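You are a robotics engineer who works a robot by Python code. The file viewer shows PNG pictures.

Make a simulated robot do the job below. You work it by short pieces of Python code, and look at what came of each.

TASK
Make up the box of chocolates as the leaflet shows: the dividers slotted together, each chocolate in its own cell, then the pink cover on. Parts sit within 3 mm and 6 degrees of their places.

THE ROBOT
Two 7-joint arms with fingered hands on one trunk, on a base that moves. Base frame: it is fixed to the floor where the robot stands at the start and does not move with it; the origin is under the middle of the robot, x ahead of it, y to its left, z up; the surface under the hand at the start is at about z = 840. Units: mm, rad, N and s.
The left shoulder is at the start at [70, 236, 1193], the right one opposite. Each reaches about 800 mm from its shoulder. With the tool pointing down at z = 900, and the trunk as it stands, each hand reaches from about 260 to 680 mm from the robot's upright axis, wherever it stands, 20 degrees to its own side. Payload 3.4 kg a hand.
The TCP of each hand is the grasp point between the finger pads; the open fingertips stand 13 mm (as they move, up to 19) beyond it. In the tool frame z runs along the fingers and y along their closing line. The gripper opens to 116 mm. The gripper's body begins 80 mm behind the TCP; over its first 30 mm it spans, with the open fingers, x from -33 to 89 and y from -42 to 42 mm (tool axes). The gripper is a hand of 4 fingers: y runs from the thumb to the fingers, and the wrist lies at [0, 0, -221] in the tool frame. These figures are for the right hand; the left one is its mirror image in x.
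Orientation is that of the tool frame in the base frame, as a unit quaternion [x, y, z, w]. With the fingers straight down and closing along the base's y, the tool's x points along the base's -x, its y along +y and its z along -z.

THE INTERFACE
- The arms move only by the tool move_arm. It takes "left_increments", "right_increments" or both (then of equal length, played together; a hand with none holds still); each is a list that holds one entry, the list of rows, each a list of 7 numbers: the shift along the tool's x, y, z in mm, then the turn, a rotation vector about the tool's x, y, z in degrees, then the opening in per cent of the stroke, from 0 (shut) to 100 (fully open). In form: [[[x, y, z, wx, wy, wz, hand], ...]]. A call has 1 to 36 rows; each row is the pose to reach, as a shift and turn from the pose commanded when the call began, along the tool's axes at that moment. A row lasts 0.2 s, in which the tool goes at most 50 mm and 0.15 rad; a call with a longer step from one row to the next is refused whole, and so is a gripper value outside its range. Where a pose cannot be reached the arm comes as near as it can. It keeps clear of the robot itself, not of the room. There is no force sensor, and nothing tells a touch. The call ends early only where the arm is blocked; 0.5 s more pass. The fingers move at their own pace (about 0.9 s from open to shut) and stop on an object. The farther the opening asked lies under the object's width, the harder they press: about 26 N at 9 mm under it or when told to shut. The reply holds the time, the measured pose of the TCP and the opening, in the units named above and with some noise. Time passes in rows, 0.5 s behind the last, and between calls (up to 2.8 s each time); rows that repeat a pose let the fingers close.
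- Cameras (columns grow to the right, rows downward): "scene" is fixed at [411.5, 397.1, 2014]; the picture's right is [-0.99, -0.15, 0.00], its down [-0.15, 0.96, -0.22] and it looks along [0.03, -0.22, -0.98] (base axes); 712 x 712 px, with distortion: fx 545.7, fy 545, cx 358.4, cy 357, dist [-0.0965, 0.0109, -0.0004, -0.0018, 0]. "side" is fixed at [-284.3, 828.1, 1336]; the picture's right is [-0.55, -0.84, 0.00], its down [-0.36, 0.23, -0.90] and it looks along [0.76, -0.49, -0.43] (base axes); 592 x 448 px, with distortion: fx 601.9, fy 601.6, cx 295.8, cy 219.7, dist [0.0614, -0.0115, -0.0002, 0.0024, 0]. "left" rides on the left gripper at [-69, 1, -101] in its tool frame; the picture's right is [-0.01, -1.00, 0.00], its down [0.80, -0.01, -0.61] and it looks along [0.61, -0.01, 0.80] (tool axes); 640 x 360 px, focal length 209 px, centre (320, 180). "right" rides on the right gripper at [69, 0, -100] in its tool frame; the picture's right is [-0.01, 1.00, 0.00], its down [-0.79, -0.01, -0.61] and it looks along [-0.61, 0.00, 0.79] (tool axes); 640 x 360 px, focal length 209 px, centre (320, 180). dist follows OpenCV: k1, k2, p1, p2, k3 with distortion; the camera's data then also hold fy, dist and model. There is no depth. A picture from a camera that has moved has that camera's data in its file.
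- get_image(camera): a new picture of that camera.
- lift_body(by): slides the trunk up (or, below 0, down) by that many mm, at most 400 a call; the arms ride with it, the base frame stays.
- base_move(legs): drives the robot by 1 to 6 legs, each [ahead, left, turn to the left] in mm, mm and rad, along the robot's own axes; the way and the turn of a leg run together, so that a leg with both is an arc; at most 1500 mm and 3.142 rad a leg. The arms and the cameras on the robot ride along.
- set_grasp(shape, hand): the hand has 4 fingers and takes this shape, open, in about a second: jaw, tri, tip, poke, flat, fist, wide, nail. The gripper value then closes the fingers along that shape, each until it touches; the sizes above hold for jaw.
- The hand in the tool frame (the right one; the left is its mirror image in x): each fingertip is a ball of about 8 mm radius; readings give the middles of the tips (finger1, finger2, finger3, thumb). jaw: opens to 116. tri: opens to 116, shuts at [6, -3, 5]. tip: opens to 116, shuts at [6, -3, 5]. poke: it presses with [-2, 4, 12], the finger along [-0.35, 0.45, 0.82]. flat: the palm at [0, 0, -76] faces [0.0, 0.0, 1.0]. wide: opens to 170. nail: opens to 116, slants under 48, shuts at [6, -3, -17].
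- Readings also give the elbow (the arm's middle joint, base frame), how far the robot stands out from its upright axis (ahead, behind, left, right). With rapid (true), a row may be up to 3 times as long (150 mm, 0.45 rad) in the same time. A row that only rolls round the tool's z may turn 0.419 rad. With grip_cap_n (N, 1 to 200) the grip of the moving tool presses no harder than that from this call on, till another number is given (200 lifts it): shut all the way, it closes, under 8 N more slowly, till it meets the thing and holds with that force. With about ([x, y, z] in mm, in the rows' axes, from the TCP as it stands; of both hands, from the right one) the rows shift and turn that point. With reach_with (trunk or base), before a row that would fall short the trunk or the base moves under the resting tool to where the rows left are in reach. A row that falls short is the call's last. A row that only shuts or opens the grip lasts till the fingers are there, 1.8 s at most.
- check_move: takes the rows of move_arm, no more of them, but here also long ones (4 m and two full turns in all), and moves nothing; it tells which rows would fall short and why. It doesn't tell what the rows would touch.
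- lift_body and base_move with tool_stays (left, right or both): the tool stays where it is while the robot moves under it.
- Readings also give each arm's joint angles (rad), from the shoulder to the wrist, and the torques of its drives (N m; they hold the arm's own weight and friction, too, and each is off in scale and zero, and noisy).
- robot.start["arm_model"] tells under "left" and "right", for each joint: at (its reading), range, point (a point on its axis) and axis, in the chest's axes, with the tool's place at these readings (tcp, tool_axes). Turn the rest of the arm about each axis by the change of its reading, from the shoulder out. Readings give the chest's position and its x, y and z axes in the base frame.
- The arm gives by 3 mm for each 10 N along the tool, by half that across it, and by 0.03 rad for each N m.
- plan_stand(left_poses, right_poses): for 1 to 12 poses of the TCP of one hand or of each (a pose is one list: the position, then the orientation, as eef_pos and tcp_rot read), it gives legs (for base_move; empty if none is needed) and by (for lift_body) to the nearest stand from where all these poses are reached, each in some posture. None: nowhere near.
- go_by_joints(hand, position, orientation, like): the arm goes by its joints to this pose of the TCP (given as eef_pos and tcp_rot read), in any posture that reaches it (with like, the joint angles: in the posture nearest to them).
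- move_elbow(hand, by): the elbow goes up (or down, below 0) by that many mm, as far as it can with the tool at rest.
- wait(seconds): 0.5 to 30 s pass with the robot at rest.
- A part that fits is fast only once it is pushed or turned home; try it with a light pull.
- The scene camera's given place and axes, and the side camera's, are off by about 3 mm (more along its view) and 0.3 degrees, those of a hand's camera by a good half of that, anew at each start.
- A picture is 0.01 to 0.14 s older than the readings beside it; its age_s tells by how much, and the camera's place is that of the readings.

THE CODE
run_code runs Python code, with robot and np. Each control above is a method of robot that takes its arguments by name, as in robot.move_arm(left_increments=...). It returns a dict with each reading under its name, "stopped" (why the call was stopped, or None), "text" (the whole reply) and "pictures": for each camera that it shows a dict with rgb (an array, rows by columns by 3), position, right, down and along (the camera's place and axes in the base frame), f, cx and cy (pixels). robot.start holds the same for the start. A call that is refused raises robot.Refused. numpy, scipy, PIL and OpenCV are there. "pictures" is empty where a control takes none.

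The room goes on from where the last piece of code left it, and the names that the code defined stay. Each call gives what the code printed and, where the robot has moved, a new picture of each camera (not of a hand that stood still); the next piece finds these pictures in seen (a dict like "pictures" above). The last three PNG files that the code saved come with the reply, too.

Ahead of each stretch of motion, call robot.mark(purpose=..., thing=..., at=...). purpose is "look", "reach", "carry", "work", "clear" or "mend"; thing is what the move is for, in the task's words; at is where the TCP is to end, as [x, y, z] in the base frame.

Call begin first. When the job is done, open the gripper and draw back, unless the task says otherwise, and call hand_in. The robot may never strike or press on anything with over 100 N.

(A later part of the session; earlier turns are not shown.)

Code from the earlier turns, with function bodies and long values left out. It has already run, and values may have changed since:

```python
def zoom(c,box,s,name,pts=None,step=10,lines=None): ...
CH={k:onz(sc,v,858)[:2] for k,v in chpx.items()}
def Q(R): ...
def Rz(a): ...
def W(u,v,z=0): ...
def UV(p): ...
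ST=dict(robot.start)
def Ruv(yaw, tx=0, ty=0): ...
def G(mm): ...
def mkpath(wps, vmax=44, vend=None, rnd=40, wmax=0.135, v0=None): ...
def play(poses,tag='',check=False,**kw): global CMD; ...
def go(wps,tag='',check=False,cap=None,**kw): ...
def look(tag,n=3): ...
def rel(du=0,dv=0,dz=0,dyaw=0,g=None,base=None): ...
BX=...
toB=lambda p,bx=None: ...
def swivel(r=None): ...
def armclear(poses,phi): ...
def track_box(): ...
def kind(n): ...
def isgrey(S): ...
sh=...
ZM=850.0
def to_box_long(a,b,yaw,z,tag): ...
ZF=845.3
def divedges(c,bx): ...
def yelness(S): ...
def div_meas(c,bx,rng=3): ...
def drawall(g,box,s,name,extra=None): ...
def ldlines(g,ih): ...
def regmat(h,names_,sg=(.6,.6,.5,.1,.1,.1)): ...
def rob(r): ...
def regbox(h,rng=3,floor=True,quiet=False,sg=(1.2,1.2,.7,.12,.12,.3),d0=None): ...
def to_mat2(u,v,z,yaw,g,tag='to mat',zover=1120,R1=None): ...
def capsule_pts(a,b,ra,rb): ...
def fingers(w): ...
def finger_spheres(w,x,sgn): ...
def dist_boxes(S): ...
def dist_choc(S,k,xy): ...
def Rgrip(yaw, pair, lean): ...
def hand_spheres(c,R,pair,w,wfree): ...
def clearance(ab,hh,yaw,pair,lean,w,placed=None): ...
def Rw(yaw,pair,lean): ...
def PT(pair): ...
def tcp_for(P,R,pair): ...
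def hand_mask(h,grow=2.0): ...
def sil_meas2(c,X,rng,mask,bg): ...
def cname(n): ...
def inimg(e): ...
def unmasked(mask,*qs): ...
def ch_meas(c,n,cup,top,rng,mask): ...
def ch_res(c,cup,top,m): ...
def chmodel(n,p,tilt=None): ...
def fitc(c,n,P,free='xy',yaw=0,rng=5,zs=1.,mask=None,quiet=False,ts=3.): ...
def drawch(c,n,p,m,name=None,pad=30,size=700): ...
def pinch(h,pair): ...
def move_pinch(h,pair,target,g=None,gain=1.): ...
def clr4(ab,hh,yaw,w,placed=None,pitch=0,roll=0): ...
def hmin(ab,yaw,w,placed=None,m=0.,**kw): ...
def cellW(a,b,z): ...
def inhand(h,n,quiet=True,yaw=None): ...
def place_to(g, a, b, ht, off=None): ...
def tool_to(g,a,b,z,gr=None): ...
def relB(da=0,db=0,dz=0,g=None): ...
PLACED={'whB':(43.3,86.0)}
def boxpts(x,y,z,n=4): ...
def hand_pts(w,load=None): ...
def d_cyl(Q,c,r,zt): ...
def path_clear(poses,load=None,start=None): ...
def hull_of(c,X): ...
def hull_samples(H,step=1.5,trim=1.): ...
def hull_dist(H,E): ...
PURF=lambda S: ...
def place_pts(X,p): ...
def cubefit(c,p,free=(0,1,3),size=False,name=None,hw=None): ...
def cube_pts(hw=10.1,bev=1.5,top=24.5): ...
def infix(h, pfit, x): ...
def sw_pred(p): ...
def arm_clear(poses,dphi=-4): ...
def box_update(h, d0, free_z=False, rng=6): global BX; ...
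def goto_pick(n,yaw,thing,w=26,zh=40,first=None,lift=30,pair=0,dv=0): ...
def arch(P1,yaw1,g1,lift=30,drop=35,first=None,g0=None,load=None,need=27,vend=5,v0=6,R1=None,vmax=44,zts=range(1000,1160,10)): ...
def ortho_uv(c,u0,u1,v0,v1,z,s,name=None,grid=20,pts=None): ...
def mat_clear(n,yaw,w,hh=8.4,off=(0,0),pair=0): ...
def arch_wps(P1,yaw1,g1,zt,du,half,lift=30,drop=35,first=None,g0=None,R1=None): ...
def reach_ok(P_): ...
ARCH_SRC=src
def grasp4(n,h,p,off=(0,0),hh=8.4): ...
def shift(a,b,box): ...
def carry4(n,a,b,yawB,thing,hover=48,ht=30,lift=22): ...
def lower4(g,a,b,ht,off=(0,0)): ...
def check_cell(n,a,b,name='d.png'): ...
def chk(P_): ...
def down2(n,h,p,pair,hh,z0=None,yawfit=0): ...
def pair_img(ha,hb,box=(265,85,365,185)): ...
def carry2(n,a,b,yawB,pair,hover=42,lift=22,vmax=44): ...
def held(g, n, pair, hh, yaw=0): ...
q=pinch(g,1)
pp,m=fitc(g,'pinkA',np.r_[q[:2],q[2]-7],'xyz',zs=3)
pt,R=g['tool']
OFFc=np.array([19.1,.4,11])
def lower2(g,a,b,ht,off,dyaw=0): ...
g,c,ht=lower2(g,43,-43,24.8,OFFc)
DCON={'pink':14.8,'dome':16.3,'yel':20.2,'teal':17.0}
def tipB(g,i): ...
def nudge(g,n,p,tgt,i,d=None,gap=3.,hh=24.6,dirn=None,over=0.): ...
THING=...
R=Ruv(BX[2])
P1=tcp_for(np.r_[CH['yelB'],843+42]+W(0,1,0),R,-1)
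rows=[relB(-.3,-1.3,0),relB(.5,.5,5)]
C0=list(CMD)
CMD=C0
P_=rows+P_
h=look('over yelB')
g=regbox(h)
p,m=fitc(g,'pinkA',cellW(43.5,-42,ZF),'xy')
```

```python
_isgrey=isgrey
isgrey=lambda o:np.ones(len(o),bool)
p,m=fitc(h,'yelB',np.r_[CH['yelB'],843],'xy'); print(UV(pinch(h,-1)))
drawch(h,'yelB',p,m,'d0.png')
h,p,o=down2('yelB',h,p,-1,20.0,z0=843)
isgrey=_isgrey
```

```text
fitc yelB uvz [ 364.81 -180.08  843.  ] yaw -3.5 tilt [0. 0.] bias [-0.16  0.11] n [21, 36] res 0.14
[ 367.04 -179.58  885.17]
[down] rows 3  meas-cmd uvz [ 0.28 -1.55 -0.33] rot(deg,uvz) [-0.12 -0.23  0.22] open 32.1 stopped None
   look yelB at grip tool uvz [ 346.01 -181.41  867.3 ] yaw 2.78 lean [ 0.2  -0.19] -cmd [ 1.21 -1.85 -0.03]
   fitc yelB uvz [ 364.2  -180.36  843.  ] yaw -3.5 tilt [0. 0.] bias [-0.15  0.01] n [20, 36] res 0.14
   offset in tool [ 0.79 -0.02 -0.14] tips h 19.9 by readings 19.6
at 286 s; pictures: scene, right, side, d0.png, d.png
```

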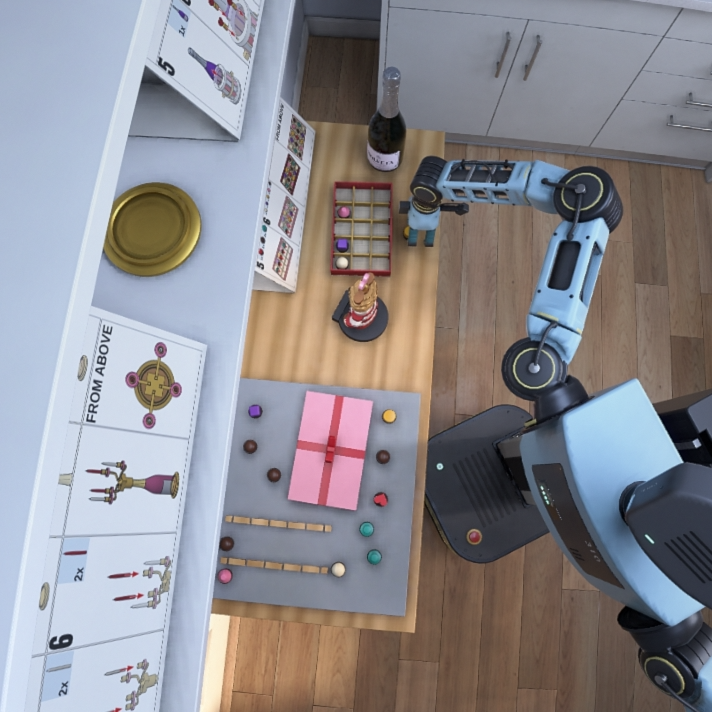

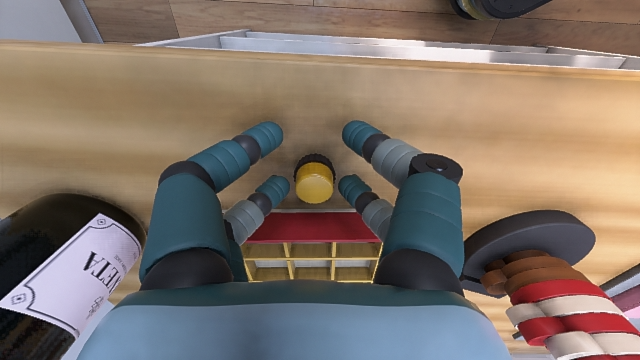

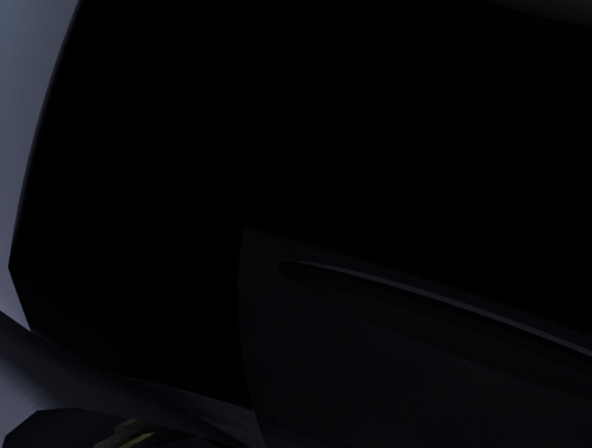

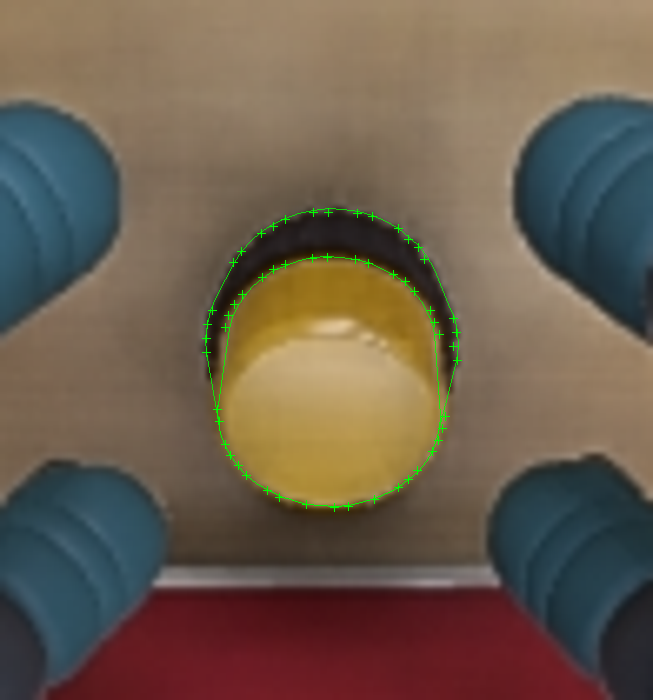

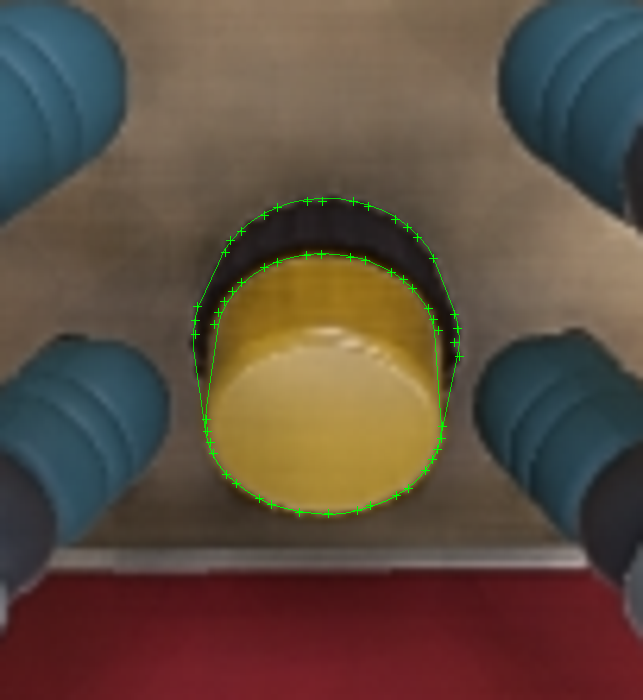

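```python
play([rel(dz=0,g=0)]*4,'close',grip_cap_n=3); print(ST['time'],ST['right_fingertips'])
h0=look('yelB closed',2)
robot.mark(purpose='carry',thing='yellow chocolate',at=[float(x) for x in cellW(24,0,874.5)])
play([rel(dz=3),rel(dz=8),rel(dz=13)],'lift'); print(ST['time'],ST['right_fingertips'])
h=look('yelB lifted'); pair_img(h0,h,(265,130,365,230))
```

```text
[close] rows 4  meas-cmd uvz [ 0.28 -1.55 -0.33] rot(deg,uvz) [-0.12 -0.23  0.22] open 6.1 stopped None
291.9 [[19.0, 6.2, 3.5], [-18.8, 18.1, 4.8], [-19.6, -19.4, 4.7], [18.7, -7.4, 4.6]]
   look yelB closed tool uvz [ 345.97 -181.46  867.36] yaw 2.78 lean [ 0.21 -0.22] -cmd [ 1.17 -1.91  0.03]
[lift] rows 3  meas-cmd uvz [-0.07 -0.72 -0.43] rot(deg,uvz) [-0.12 -0.11  0.22] open 6.1 stopped None
294.2 [[19.0, 6.2, 3.5], [-18.8, 18.1, 4.8], [-19.6, -19.4, 4.7], [18.7, -7.4, 4.6]]
   look yelB lifted tool uvz [ 345.08 -180.69  879.06] yaw 2.81 lean [ 0.16 -0.2 ] -cmd [ 0.28 -1.13 -1.27]
at 296 s; pictures: scene, right, side, d.png
```

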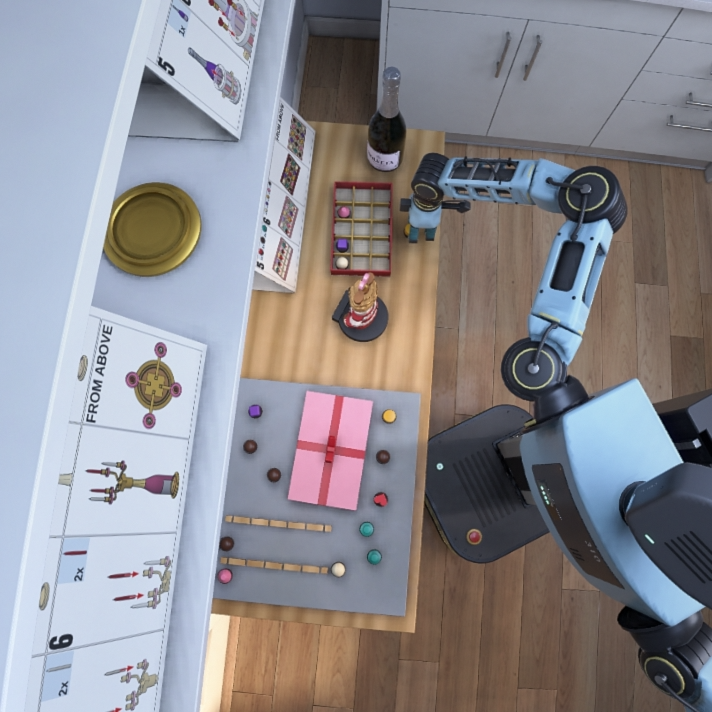

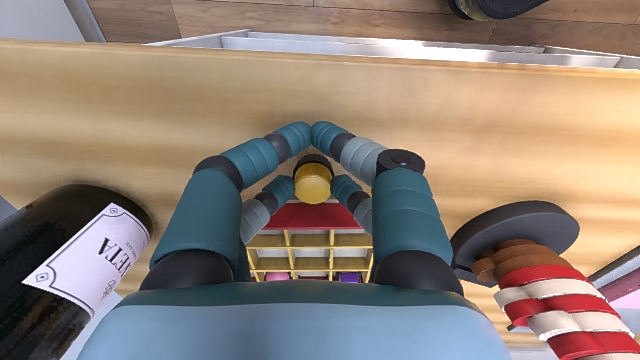

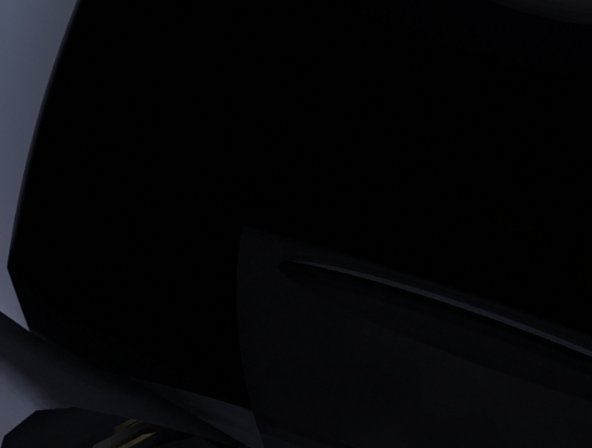

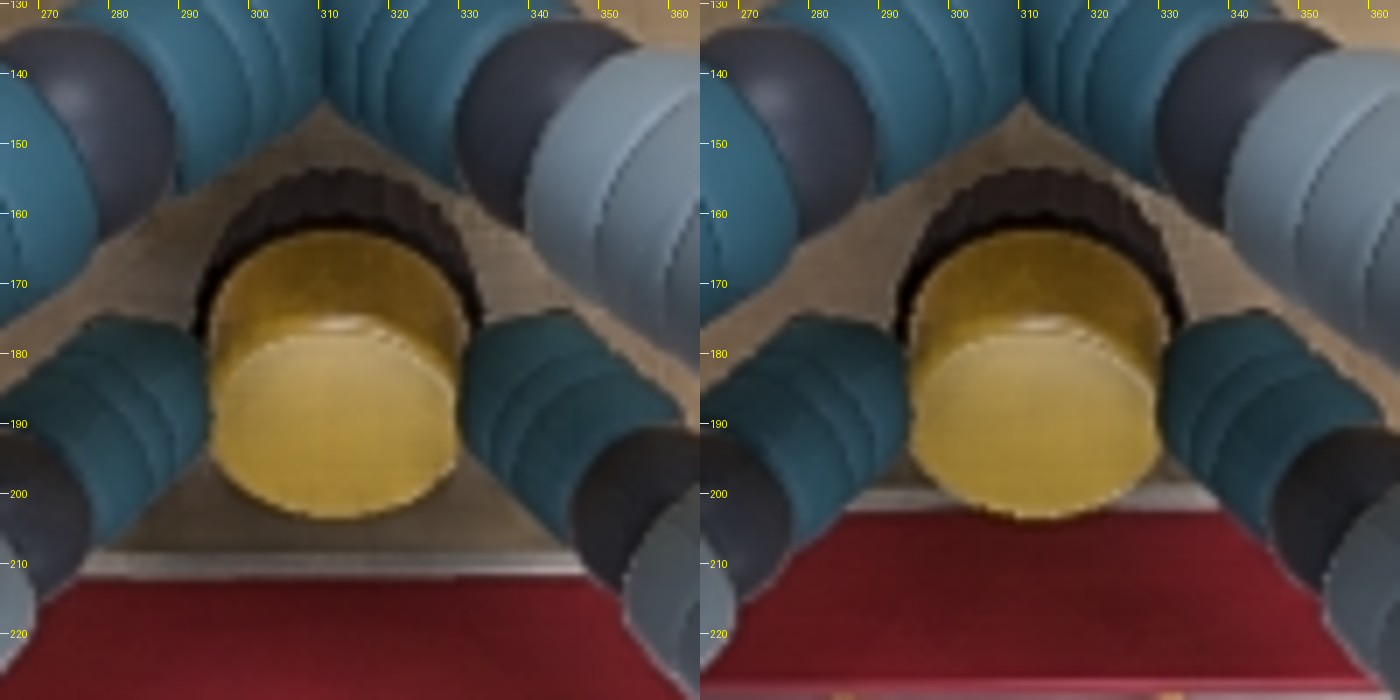

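```python
OFFc=np.array([-18.5,-.6,24.5])
R=Ruv(BX[2]); P1=cellW(43,0,ZF+22)-R@OFFc+W(0,1.2,.3)
top=914
P_=mkpath([(np.r_[CMD[0][:2],top+4],R,0),(np.r_[P1[:2],top],R,0),(P1,R,0)],rnd=20,v0=9,vend=5,vmax=40); print([UV(q[0]).round() for q in P_])
play(P_,'to cell',check=True); print(ST['time'])
h1=look('yelB over cell'); g=regbox(h1); pair_img(h,h1,(265,130,365,230))
o=held(g,'yelB',-1,20); pt,R=g['tool']; print(toB(pt+R@OFFc))
```

```text
[array([ 345., -180.,  889.]), array([ 345., -180.,  905.]), array([ 358., -179.,  917.]), array([ 391., -179.,  917.]), array([ 424., -178.,  916.]), array([ 452., -178.,  915.]), array([ 475., -177.,  915.]), array([ 493., -177.,  914.]), array([ 500., -177.,  906.]), array([ 500., -177.,  897.]), array([ 500., -177.,  892.])]
[to cell] rows 11  meas-cmd uvz [ 0.47 -2.33 -0.2 ] rot(deg,uvz) [-0.12 -0.11  0.22] open 6.0 stopped None
301.0
   look yelB over cell tool uvz [ 500.78 -178.6   891.58] yaw 2.83 lean [ 0.15 -0.25] -cmd [ 0.94 -1.95 -0.52]
   reg d [ 0.24  0.93 -0.96 -0.08  0.03 -0.55] n 121 205 sd [0.21 0.18 0.09] | tool in box [ 25.69   0.73 890.62] yaw -0.31 lean [ 0.11 -0.33]
   held [-18.45  -0.72  24.5 ] n [11, 28] in box [ 44.18  -0.24 866.15]
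[ 44.23  -0.11 866.16]
at 303 s; pictures: scene, right, side, d.png
```

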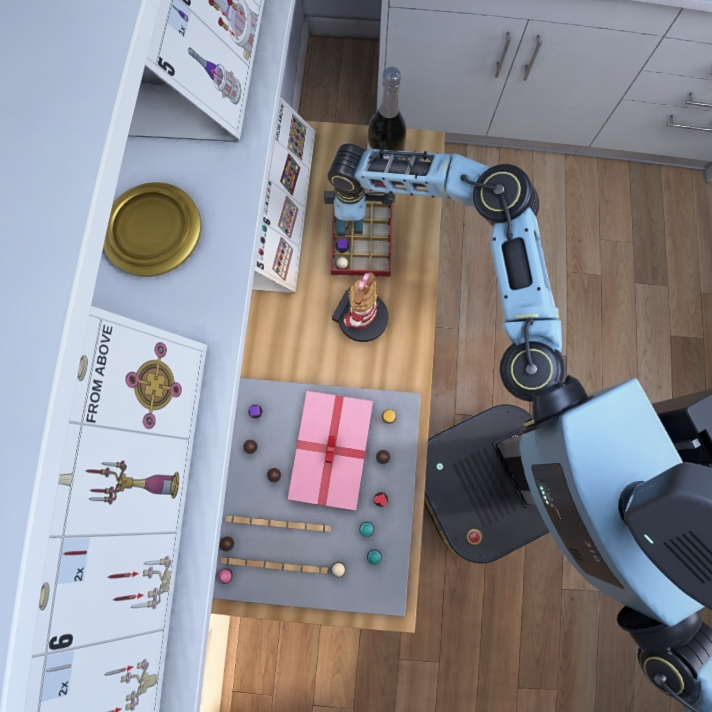

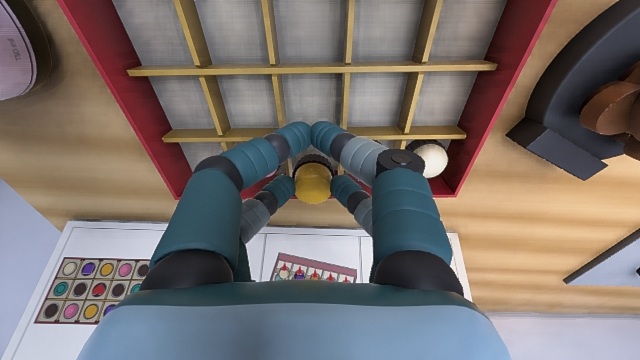

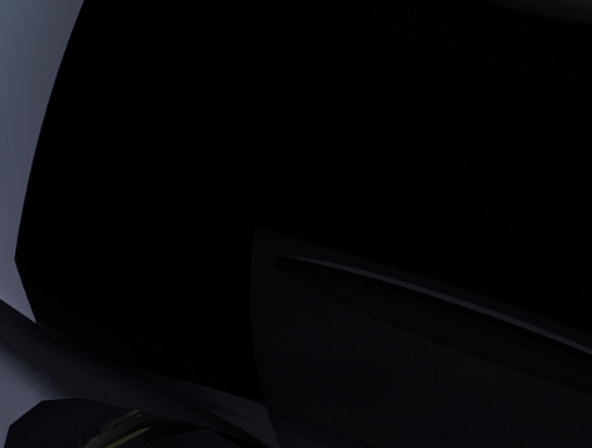

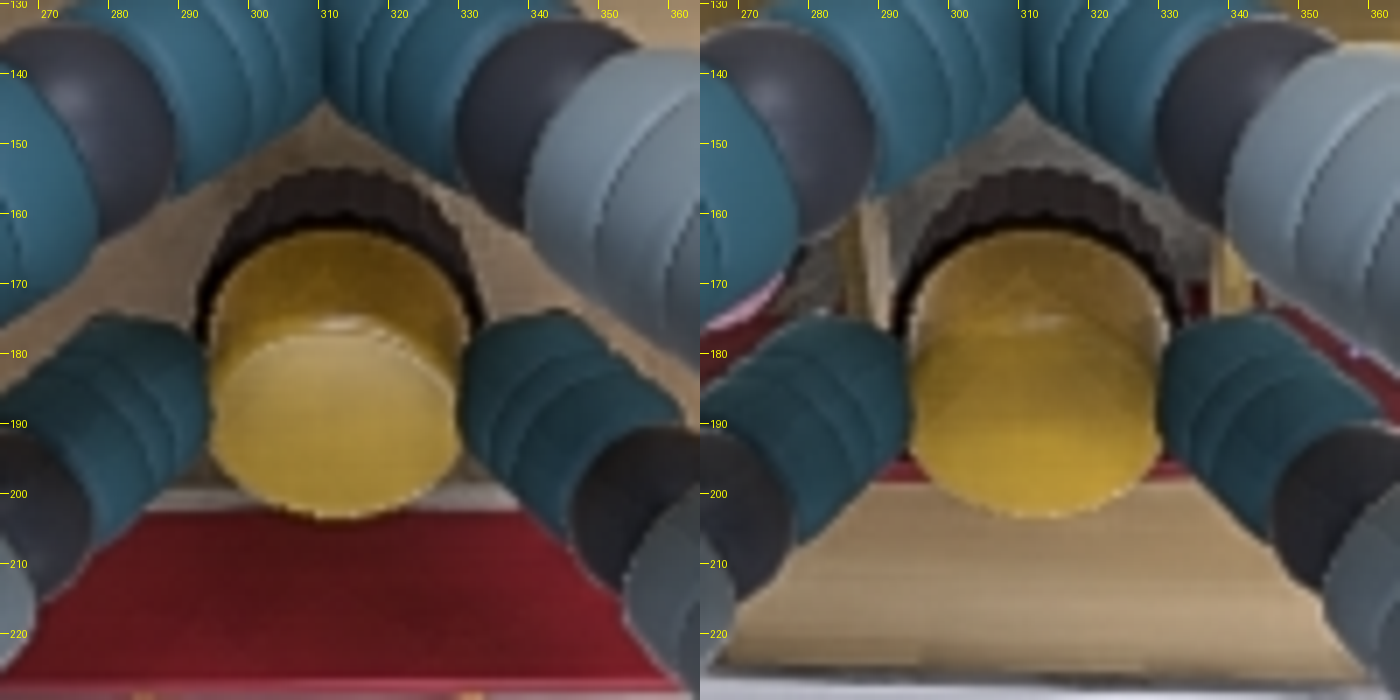

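```python
g,c,ht=lower2(g,42.8,0,24.5,OFFc)
assert np.abs(c[:2]-[43,0]).max()<1.7 and ht>23.5
robot.mark(purpose='clear',thing='yellow chocolate',at=[float(x) for x in CMD[0]])
play([(CMD[0],CMD[1],G(x)) for x in (17.5,21,24.3,27.6)],'open'); print(ST['time'],ST['right_fingertips'])
g,p=check_cell('yelB',43,0)
```

```text
[down] rows 3  meas-cmd uvz [ 0.54 -1.79 -0.18] rot(deg,uvz) [-0.12 -0.11  0.22] open 6.0 stopped None
   look low tool uvz [ 498.98 -178.46  875.46] yaw 2.79 lean [ 0.16 -0.24] -cmd [ 0.58 -1.86 -0.62]
   reg d [ 0.22  0.86 -0.35 -0.09  0.05 -0.56] n 128 177 sd [0.2  0.16 0.07] | tool in box [ 23.88   0.87 875.11] yaw -0.36 lean [ 0.09 -0.33]
   centre [42.41  0.02] base 5.3 tips h 25.0
[open] rows 4  meas-cmd uvz [ 0.54 -1.69 -0.18] rot(deg,uvz) [-0.12 -0.11  0.22] open 28.3 stopped None
309.6 [[19.8, 21.5, 5.5], [-18.4, 22.0, 5.6], [-18.5, -21.3, 3.3], [19.0, -22.1, 4.7]]
   look yelB released tool uvz [ 498.96 -178.38  875.52] yaw 2.79 lean [ 0.16 -0.24] -cmd [ 0.56 -1.78 -0.56]
   reg d [ 0.12  0.82 -0.34 -0.08  0.03 -0.52] n 112 170 sd [0.2  0.17 0.08] | tool in box [ 23.76   0.93 875.18] yaw -0.33 lean [ 0.12 -0.33]
   fitc yelB uvz [ 518.23 -176.5   845.3 ] yaw -3.5 tilt [0. 0.] bias [0.04 0.29] n [9, 28] res 0.19
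    yelB in box [42.94  1.12] error [-0.06  1.12]
at 310 s; pictures: scene, right, side, d.png
```

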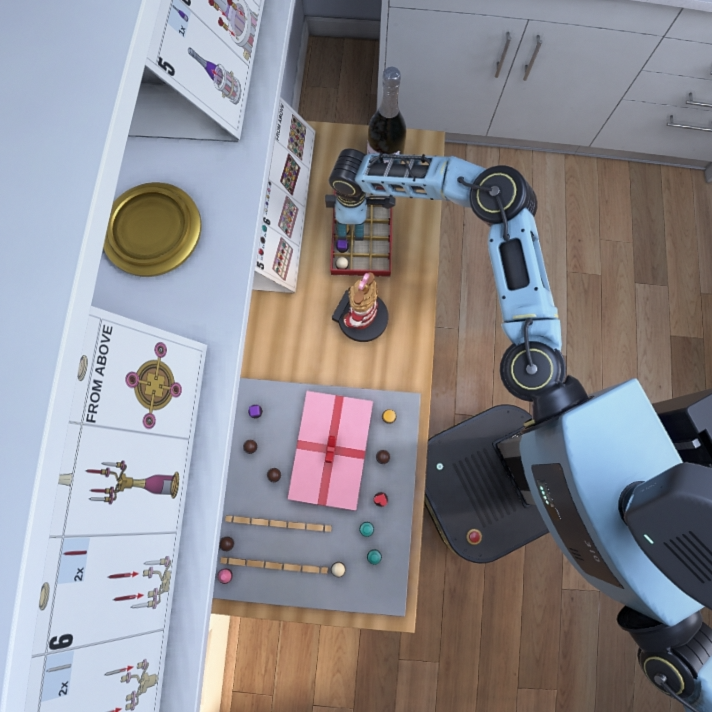

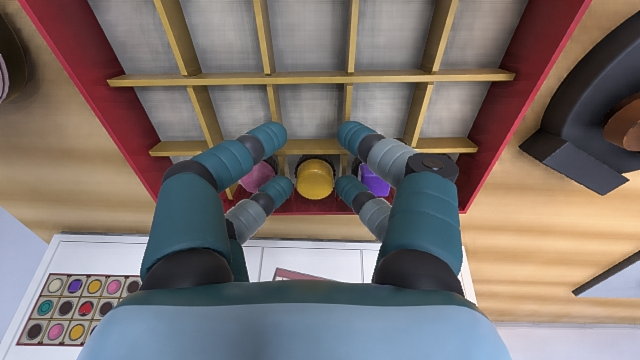

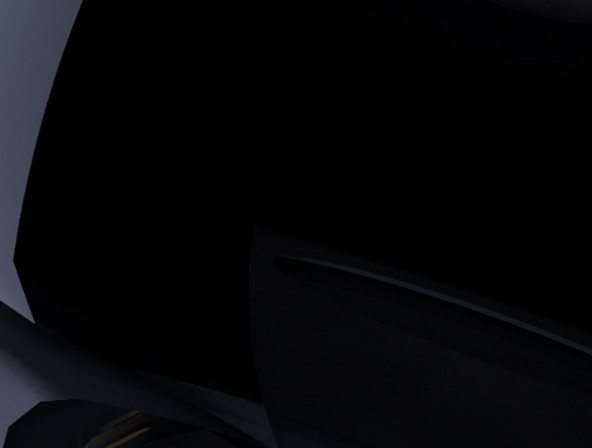

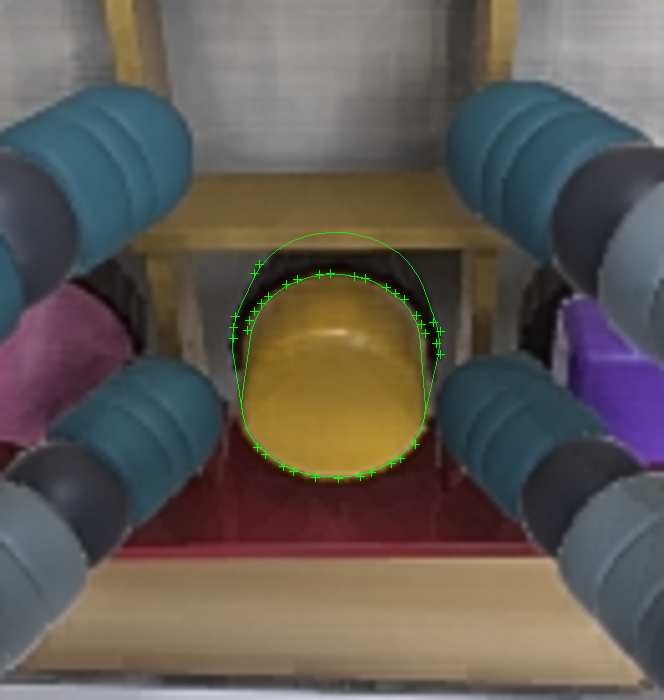

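```python
PLACED['yelB']=(42.9,1.1)
print([(y,round(mat_clear('brB',y,36,pair=-1),1)) for y in (30,15,0,-15,-30)])
h=goto_pick('brB',0,'brown chocolate',w=36,zh=38,pair=-1,first=relB(0,0,8))
p,m=fitc(h,'brB',np.r_[CH['brB'],ZM],'xy'); print(UV(pinch(h,-1)),ST['right_fingertips'])
drawch(h,'brB',p,m,'d.png')
b0=BX.copy(); s=track_box()
```

```text
[(30, np.float64(6.3)), (15, np.float64(10.1)), (0, np.float64(6.2)), (-15, np.float64(9.1)), (-30, np.float64(15.0))]
   arch L 685 rows 23 zt 1040 du 15 half 70 {'stack': 28, 'bottle': 111, 'shelf': 75, 'leaf': 86} arm 110
[to brB] rows 23  meas-cmd uvz [-0.96 -0.21 -0.5 ] rot(deg,uvz) [-0.23  0.12  0.28] open 35.4 stopped None
   swivel -17 elbow [ 431.  118. 1113.] stack dist at grip 105
   look over brB tool uvz [649.3  334.31 891.63] yaw 0.21 lean [-0.08 -0.27] -cmd [-0.7  -0.5  -0.87]
   fitc brB uvz [668.07 332.5  850.  ] yaw -3.5 tilt [0. 0.] bias [-0.22  0.  ] n [36] res 0.20
[668.29 334.56 887.1 ] [[19.0, 25.9, 5.7], [-19.3, 26.2, 5.3], [-19.0, -26.0, 5.2], [18.2, -26.8, 4.3]]
   box by scene [ 475.55 -179.56    2.65] was [ 475.38 -179.56    2.59] n 278
at 315 s; pictures: scene, right, side, d.png
```

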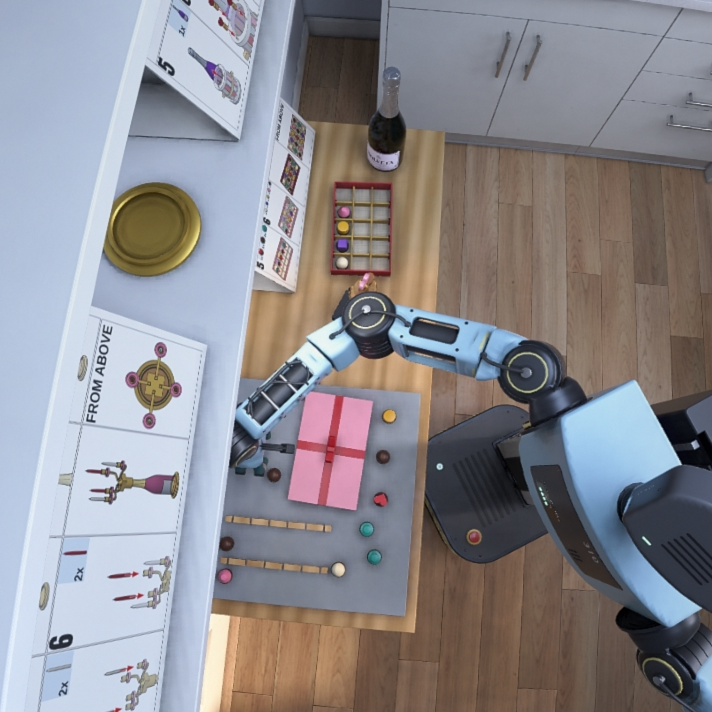

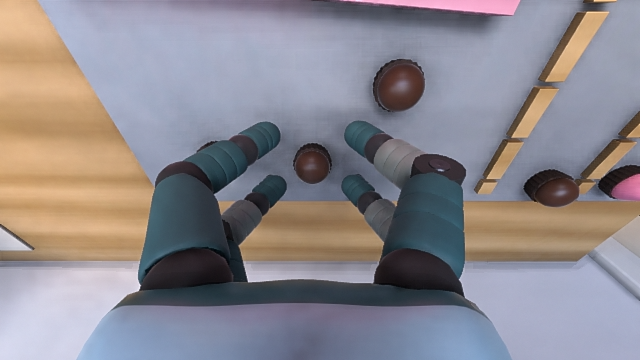

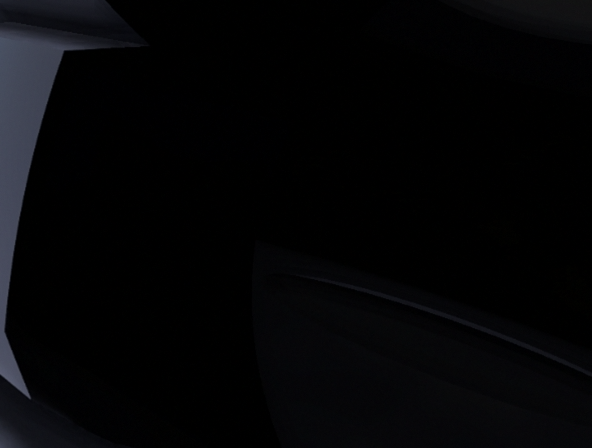

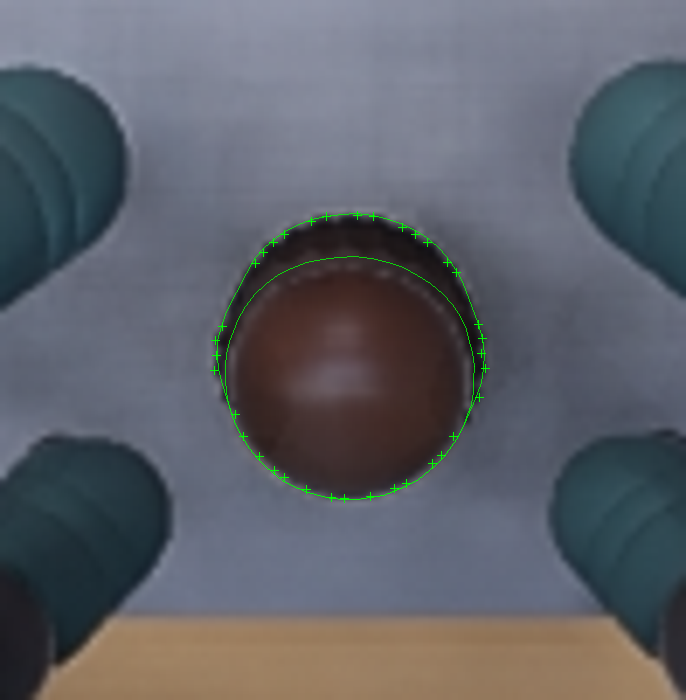

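```python
h,p,o=down2('brB',h,p,-1,8.5); print(UV(ST['right_elbow']))
```

```text
[down] rows 4  meas-cmd uvz [0.44 1.48 0.4 ] rot(deg,uvz) [-0.23  0.12  0.28] open 35.4 stopped None
   look brB at grip tool uvz [649.21 333.56 863.3 ] yaw 0.22 lean [-0.11 -0.3 ] -cmd [-0.57  0.81 -0.61]
   fitc brB uvz [668.2  333.82 850.  ] yaw -3.5 tilt [0. 0.] bias [-0.32  0.  ] n [30] res 0.18
   offset in tool [0.   0.01 0.26] tips h 8.8 by readings 9.8
[ 427.16  119.04 1102.7 ]
at 316 s; pictures: scene, right, side, d.png
```

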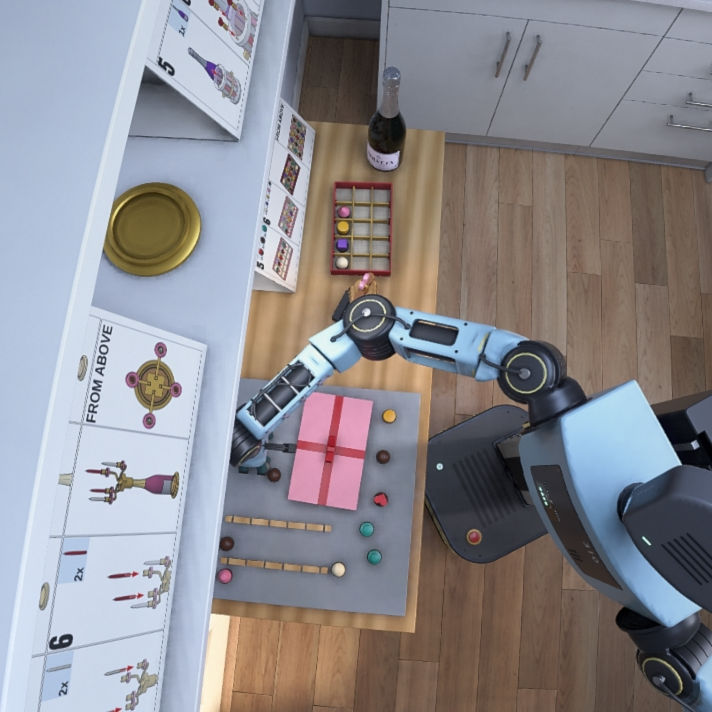

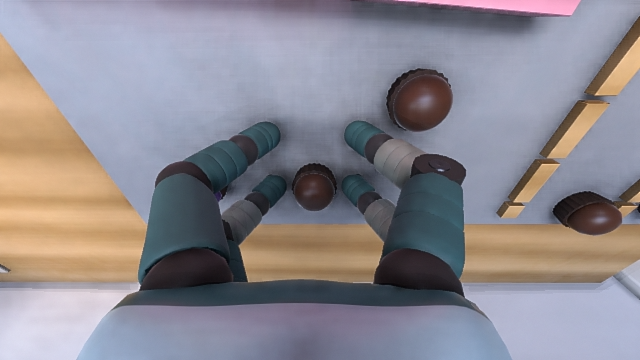

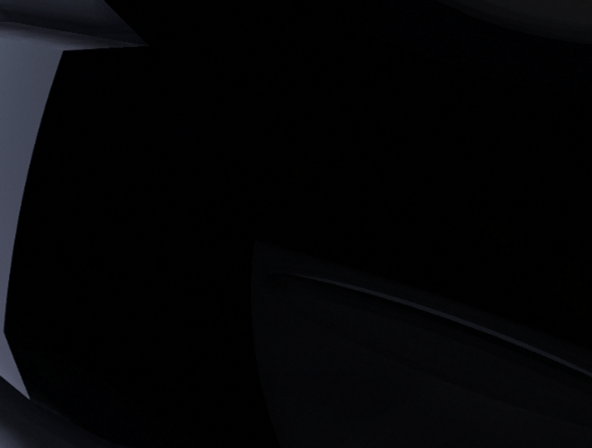

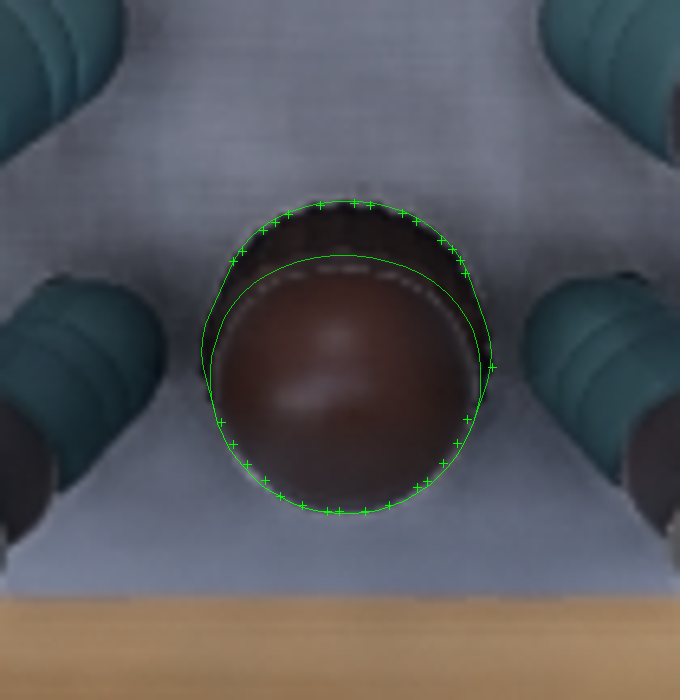

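```python
def work_tips(pair):
    t=np.array(ST['right_fingertips']); return t[np.sign(t[:,0])==pair][:,1]
def close_lift(n,pair,dz=0,cap=3,minhalf=17.5,lift=13):
    play([rel(dz=dz,g=0)]*4,'close',grip_cap_n=cap); print('  ',ST['time'],ST['right_fingertips'])
    h0=look(n+' closed',1)
    play([rel(dz=3),rel(dz=8),rel(dz=lift)],'lift'); print('  ',ST['time'],ST['right_fingertips'])
    h1=look(n+' lifted',1); box=(265,85,365,185) if pair==1 else (265,130,365,230); pair_img(h0,h1,box)
    c=(312,134) if pair==1 else (312,184)
    try: sh,cc=shift(h0,h1,(c[0]-17,c[1]-17,c[0]+17,c[1]+17))
    except Exception: sh,cc=np.array([99,99]),0
    print('   shift',sh,cc); y=work_tips(pair)
    assert (y.max()-y.min())/2>minhalf and np.abs(sh).max()<2.0,'grip not sure'
    return h1
n='brB'
print(chk([(tcp_for(cellW(43,-86,ZF+38),Ruv(BX[2]),-1),Ruv(BX[2]),0)]))
robot.mark(purpose='carry',thing='brown chocolate',at=[float(x) for x in cellW(24,-86,888)])
h=close_lift(n,-1,dz=-.8)
OFFc=held(h,n,-1,8.3)
h1,g=carry2(n,43,-86,0,-1,hover=52); print(ST['time'])
pair_img(h,h1,(265,130,365,230))
```

```text
every row is in reach
[close] rows 4  meas-cmd uvz [-2.06 -0.07 -0.8 ] rot(deg,uvz) [-0.23  0.12  0.28] open 6.5 stopped None
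   321.6 [[19.2, 7.1, 3.5], [-19.1, 19.9, 5.7], [-19.3, -21.2, 5.5], [19.1, -5.7, 3.1]]
   look brB closed tool uvz [648.29 332.65 862.67] yaw 0.25 lean [-0.09 -0.31] -cmd [-1.49 -0.1  -0.43]
[lift] rows 3  meas-cmd uvz [-0.29  1.02 -0.  ] rot(deg,uvz) [-0.23  0.12  0.28] open 6.5 stopped None
   323.3 [[19.2, 7.1, 3.5], [-19.1, 19.9, 5.7], [-19.3, -21.2, 5.5], [19.1, -5.7, 3.1]]
   look brB lifted tool uvz [649.56 333.64 876.03] yaw 0.22 lean [-0.08 -0.28] -cmd [-0.21  0.89 -0.07]
   shift [0.17 0.13] 0.947
   held [-19.69  -0.36  12.8 ] n [21] in box [217.22 503.33 863.2 ]
Traceback (most recent call last):
  File "code138", line 20, in <module>
    h1,g=carry2(n,43,-86,0,-1,hover=52); print(ST['time'])
         ~~~~~~^^^^^^^^^^^^^^^^^^^^^^^^
  File "code128", line 4, in carry2
    P_=arch(P1,BX[2]+yawB,0,lift=lift,drop=30,load=boxpts((19*pair-15,19*pair+15),(-15,15),(0,26)),vmax=vmax)
RuntimeError: no path
at 324 s; pictures: scene, right, side, d.png
```

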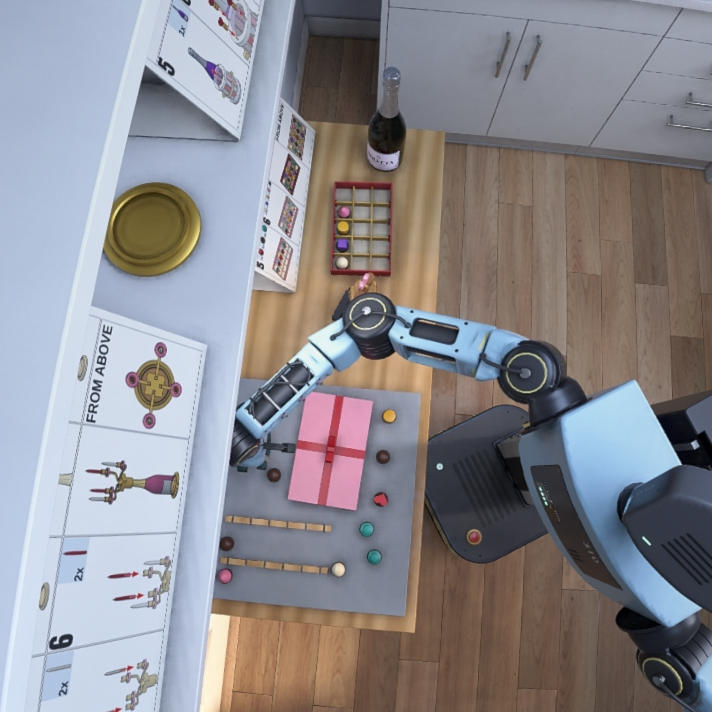

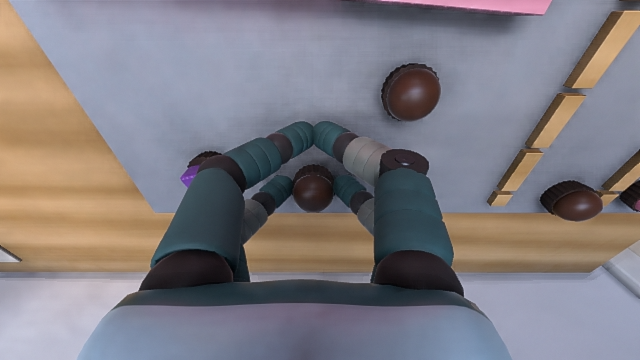

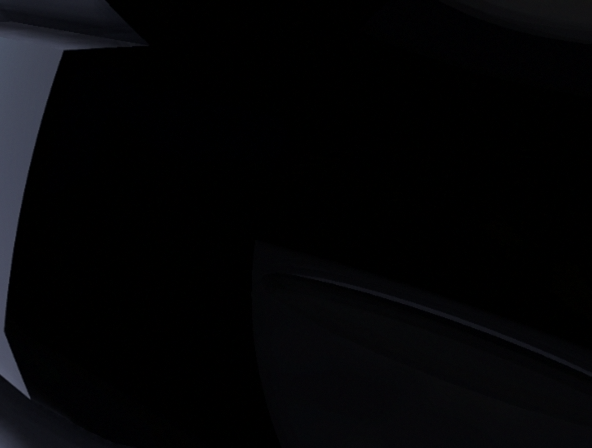

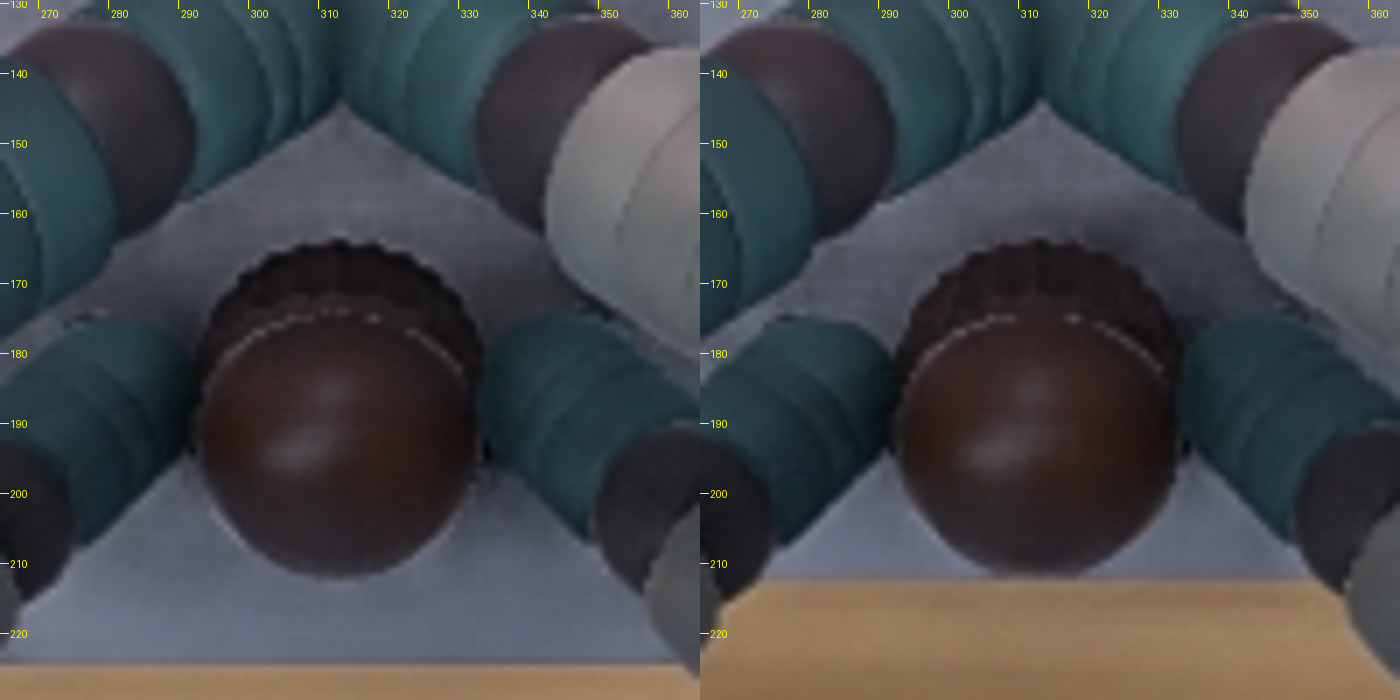

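```python
def arm_clear(poses,dphi=-4):
    off=swivel()-sw_pred(CMD[0])
    return min(armclear([q],sw_pred(q[0])+dphi+off*np.exp(-np.linalg.norm(q[0]-CMD[0])/200)) for q in poses)
src=ARCH_SRC.replace("arm_clear([tuple(CMD)])-2","arm_clear([tuple(CMD)])-6"); exec(src); ARCH_SRC=src
Rb=Ruv(BX[2]); P1=cellW(43,-86,ZF+52-8.3)-Rb@OFFc+W(.3,.8,.3)
P_=None
for lift in (22,45,70):
    try: P_=arch(P1,BX[2],0,lift=lift,drop=30,load=boxpts((-34,-4),(-15,15),(0,16))); break
    except RuntimeError: pass
play(P_,'to box',check=True); print('  ',ST['time'],ST['right_fingertips'],'swivel %.0f'%swivel())
h1=look('brB over cell',1); g=regbox(h1); pair_img(h,h1,(265,130,365,230))
sh,cc=shift(h,h1,(297,168,327,200)); print(sh,cc)
```

```text
Traceback (most recent call last):
  File "code139", line 11, in <module>
    play(P_,'to box',check=True); print('  ',ST['time'],ST['right_fingertips'],'swivel %.0f'%swivel())
    ~~~~^^^^^^^^^^^^^^^^^^^^^^^^
  File "code14", line 32, in play
    r=robot.check_move(right_increments=[rows_abs(CMD[0],CMD[1],poses[:36])]);
                                                                ~~~~~^^^^^
TypeError: 'NoneType' object is not subscriptable
at 324 s; pictures: none, as the robot has not moved
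```

```python
print(path_clear([tuple(CMD)]),arm_clear([tuple(CMD)]))
for zt,du,half in ((1040,15,70),(1060,15,100),(1080,0,100),(1100,-30,100)):
    P_=mkpath(arch_wps(P1,BX[2],0,zt,du,half,22,30),rnd=70,v0=6,vend=5); print(zt,du,half,len(P_),path_clear(P_),arm_clear(P_),reach_ok(P_))
```

```text
{'stack': 249, 'bottle': 639, 'shelf': 239, 'leaf': 999} 103.84494361805721
1040 15 70 24 {'stack': 32, 'bottle': 24, 'shelf': 75, 'leaf': 84} 89.33928046552121 (np.float64(438.212033555095), np.float64(561.0345111986114))
1060 15 100 25 {'stack': 54, 'bottle': 24, 'shelf': 55, 'leaf': 91} 92.39477711414159 (np.float64(442.93467089718195), np.float64(561.0345111986113))
1080 0 100 26 {'stack': 46, 'bottle': 24, 'shelf': 35, 'leaf': 91} 92.85528801080865 (np.float64(433.3782203183601), np.float64(561.0345111986114))
1100 -30 100 26 {'stack': 23, 'bottle': 24, 'shelf': 15, 'leaf': 91} 92.04257952293075 (np.float64(411.17949378383537), np.float64(561.0345111986114))
at 324 s; pictures: none, as the robot has not moved
```

```python
def hand_pts(w,load=None):
    ring=np.array([[58*np.cos(a),58*np.sin(a),z] for a in np.radians(np.arange(0,360,20)) for z in (-125,-170,-221,-280)])
    P=[boxpts((-30,30),(-w/2-18,w/2+18),(-10,15)),boxpts((-33,33),(-max(w/2+42,50),max(w/2+42,50)),(-80,-30)),boxpts((-45,45),(-48,48),(-125,-80)),boxpts((33,95),(-25,25),(-125,-80)),ring]
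    if load is not None: P.append(load)
    return np.vstack(P)
for lift in (60,85,110):
    P_=mkpath(arch_wps(P1,BX[2],0,1050,15,80,lift,30),rnd=70,v0=8,vend=5); c=path_clear(P_); a=arm_clear(P_); print(lift,len(P_),c,a)
    if a>=100: break
assert a>=98 and c['stack']>25 and c['bottle']>20
play(P_,'to box',check=True); print('  ',ST['time'],ST['right_fingertips'],'swivel %.0f'%swivel())
h1=look('brB over cell',1); g=regbox(h1); pair_img(h,h1,(265,130,365,230))
sh,cc=shift(h,h1,(297,168,327,200)); print(sh,cc)
```

```text
60 24 {'stack': 43, 'bottle': 41, 'shelf': 65, 'leaf': 91} 102.5449342772514
[to box] rows 24  meas-cmd uvz [-0.12 -1.48 -0.3 ] rot(deg,uvz) [ 0.11 -0.23  0.27] open 6.3 stopped None
   331.7 [[19.2, 7.1, 3.5], [-19.1, 19.9, 5.7], [-19.3, -21.2, 5.5], [19.1, -5.7, 3.1]] swivel 33
   look brB over cell tool uvz [ 503.42 -264.59  901.71] yaw 2.81 lean [0.2  0.05] -cmd [ 0.32 -1.37 -0.39]
   reg d [-0.83  0.15 -0.96 -0.03  0.04 -0.48] n 81 128 sd [0.37 0.18 0.3 ] | tool in box [ 23.08 -86.05 900.74] yaw -0.32 lean [0.16 0.02]
[ 3.35 -0.1 ] 0.496
at 332 s; pictures: scene, right, side, d.png
```

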